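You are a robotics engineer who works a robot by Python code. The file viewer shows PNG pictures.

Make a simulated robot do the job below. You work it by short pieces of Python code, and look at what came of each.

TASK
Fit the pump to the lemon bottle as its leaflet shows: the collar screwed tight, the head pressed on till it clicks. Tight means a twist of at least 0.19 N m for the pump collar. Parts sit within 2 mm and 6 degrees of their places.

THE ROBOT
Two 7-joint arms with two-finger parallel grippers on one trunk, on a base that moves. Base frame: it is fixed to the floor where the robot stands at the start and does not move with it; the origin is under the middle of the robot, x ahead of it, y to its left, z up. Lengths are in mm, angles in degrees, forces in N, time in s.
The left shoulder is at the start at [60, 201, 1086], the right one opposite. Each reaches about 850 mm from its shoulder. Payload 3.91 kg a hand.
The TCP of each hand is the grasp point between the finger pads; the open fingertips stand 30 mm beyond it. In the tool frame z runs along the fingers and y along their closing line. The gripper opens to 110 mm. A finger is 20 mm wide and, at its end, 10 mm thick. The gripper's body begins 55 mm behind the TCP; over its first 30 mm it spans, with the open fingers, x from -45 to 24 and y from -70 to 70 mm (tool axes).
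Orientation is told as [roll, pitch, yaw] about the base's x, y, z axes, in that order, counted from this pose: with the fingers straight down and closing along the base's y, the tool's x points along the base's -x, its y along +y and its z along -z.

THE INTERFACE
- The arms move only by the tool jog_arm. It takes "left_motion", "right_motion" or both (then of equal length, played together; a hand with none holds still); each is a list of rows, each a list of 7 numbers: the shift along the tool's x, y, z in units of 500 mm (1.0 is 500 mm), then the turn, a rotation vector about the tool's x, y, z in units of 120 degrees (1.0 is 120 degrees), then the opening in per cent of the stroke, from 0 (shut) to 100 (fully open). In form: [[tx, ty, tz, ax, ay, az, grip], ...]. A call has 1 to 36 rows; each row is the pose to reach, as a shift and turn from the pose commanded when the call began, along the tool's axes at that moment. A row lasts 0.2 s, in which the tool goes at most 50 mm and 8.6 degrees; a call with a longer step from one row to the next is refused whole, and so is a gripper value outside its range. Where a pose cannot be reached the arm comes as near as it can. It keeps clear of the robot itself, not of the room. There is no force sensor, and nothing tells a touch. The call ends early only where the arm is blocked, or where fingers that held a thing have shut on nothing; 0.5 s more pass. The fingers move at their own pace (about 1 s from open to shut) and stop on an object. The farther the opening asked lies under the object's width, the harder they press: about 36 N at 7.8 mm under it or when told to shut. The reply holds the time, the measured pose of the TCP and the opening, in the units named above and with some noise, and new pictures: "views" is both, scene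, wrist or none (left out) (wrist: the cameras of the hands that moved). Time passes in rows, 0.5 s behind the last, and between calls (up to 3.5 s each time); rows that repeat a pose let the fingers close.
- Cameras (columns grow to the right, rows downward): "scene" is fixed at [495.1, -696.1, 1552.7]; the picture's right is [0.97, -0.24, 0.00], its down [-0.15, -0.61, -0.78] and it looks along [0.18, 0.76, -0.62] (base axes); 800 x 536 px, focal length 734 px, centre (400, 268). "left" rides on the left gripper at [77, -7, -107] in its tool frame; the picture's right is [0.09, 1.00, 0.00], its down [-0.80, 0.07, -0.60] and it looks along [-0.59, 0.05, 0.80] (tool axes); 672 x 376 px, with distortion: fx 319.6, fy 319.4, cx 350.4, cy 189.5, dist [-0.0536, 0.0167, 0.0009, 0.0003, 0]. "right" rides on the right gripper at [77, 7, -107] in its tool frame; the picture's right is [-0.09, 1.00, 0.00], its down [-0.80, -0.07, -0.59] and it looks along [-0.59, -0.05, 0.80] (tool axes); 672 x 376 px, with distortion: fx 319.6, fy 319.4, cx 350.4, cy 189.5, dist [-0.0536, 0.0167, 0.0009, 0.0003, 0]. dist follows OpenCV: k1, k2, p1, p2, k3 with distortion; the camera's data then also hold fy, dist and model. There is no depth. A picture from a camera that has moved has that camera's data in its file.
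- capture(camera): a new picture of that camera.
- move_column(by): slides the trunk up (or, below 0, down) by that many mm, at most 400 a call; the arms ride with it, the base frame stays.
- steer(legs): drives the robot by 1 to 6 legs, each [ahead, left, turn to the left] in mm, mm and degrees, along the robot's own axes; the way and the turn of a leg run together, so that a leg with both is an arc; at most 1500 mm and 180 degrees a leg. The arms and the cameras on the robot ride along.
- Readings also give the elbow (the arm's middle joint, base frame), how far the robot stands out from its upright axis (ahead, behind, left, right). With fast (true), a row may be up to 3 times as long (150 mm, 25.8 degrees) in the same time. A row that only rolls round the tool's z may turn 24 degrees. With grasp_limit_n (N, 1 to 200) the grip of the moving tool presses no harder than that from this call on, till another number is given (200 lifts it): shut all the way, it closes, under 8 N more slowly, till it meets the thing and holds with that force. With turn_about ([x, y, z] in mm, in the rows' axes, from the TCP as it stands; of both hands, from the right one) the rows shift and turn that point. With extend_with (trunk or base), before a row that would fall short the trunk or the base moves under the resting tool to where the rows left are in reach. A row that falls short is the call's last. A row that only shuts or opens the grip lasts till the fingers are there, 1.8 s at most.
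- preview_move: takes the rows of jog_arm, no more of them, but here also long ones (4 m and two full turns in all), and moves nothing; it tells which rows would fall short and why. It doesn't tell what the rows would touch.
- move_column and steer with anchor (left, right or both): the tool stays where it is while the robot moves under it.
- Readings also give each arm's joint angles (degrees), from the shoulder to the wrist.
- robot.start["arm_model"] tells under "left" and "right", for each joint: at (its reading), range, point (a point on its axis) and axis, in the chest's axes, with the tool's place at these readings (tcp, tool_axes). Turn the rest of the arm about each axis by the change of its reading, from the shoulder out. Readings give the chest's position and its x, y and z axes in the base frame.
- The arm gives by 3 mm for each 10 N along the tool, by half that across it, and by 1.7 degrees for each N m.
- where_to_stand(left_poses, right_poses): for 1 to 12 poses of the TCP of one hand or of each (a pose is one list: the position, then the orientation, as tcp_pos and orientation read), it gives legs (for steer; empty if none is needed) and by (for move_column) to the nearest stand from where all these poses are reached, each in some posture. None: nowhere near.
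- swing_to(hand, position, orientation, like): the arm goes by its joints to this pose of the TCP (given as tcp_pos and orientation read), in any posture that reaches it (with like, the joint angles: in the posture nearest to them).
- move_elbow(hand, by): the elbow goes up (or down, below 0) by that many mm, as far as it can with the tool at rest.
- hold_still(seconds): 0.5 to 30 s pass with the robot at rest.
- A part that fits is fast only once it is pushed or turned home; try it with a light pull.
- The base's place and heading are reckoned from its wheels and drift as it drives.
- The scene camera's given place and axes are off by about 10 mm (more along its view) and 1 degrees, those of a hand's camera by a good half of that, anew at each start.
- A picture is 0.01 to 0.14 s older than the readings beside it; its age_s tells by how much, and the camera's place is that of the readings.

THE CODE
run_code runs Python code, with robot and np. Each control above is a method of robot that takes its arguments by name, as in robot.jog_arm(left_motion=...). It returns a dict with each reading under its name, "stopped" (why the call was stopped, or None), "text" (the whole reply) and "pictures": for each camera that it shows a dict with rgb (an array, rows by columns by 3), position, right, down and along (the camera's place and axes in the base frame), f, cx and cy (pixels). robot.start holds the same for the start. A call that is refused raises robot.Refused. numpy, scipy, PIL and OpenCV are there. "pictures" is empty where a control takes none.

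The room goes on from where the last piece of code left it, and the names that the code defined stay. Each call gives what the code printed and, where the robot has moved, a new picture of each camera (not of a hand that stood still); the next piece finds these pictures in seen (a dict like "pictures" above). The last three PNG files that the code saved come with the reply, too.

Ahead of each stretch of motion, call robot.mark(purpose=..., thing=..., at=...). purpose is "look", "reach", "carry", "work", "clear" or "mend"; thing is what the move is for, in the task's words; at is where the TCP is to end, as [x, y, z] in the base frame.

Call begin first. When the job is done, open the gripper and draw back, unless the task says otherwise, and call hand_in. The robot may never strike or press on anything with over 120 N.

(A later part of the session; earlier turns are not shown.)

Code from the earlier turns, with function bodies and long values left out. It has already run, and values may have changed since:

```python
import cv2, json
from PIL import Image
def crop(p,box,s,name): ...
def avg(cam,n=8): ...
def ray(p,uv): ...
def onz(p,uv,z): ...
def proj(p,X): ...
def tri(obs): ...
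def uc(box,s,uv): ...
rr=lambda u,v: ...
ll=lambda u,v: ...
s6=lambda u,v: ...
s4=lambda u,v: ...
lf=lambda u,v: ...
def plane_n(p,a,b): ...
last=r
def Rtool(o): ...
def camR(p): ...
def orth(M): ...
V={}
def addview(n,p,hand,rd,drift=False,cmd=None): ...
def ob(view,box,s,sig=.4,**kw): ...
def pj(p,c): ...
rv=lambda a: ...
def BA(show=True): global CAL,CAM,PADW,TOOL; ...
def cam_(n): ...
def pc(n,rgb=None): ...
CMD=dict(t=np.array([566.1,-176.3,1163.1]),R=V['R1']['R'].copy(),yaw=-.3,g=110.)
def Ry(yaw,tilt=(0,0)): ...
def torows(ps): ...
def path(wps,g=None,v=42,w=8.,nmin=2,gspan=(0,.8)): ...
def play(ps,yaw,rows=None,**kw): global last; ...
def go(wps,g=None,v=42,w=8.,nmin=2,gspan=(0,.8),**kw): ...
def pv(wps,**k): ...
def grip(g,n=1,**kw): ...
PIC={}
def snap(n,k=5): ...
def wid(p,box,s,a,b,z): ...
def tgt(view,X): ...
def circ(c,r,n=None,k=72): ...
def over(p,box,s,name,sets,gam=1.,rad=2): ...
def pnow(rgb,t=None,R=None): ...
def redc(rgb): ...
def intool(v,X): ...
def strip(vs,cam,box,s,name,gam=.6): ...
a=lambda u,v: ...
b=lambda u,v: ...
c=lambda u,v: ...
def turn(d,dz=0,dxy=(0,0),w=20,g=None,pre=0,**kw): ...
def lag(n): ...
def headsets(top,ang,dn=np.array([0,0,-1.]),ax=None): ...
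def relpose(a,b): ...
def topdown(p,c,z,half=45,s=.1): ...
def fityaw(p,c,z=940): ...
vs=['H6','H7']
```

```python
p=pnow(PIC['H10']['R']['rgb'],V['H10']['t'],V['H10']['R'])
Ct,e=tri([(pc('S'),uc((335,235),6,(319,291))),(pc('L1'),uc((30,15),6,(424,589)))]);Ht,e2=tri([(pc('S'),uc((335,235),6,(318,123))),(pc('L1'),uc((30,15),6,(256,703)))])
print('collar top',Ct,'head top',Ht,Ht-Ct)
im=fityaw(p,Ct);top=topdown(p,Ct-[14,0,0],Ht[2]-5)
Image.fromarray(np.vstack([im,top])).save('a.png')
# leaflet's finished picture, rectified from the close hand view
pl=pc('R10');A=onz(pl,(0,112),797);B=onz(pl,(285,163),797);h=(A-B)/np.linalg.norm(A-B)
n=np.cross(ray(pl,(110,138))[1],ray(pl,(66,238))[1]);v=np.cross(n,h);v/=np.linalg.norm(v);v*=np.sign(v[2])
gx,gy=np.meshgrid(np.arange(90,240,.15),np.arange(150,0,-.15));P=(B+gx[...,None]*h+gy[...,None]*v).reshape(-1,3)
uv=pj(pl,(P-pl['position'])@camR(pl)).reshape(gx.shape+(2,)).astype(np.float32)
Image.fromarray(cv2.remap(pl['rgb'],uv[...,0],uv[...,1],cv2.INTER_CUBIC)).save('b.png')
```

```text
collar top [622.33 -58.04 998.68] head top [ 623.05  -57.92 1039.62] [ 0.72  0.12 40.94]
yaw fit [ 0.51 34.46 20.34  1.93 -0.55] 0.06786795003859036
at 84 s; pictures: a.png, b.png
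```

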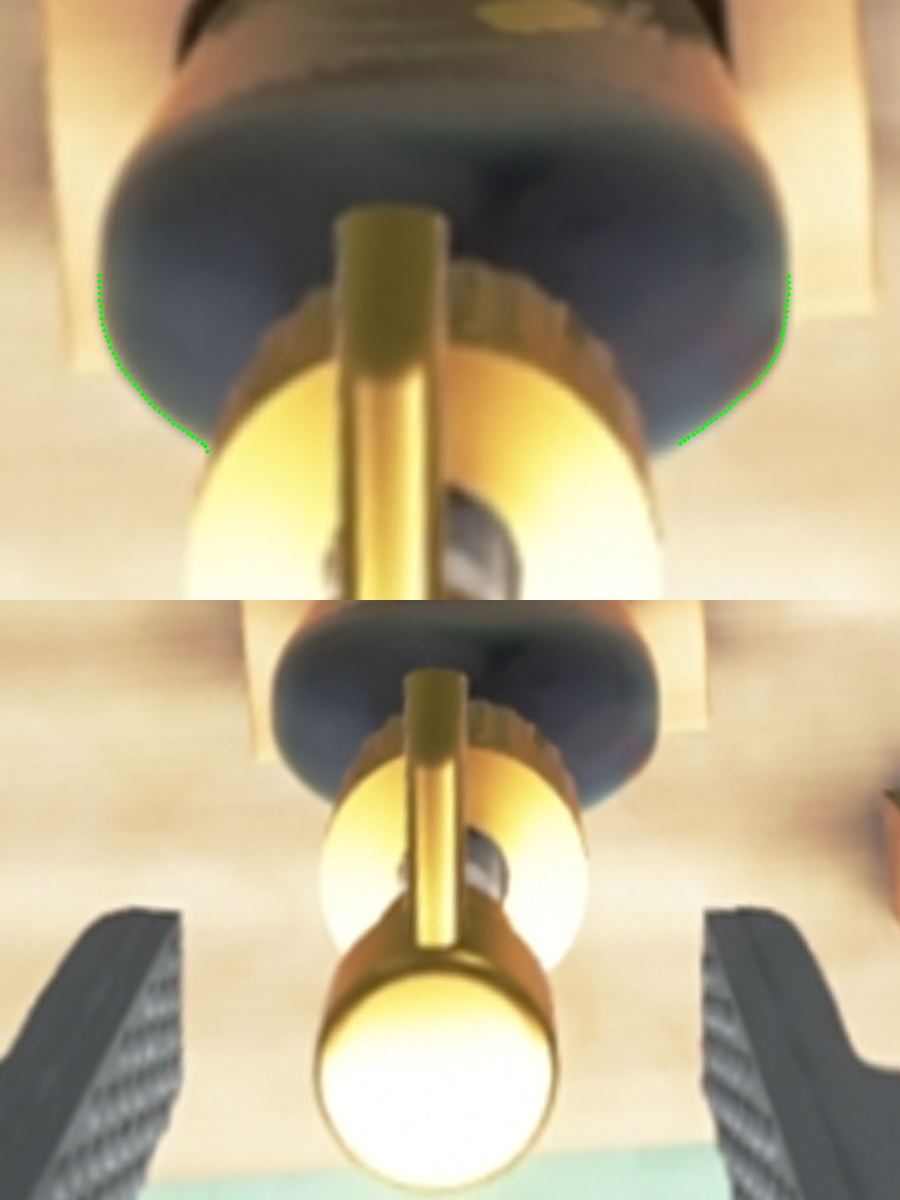

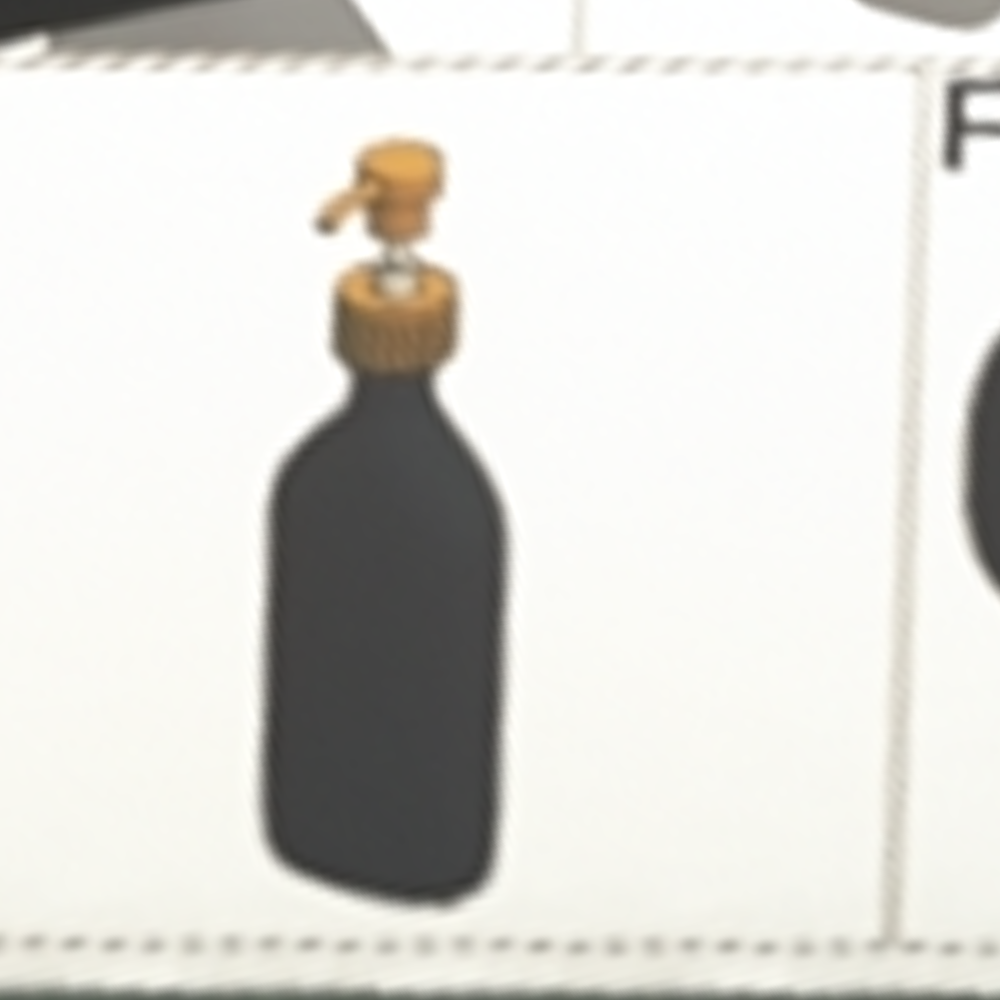

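Request:
hand_in()

```text
Handed in.
```

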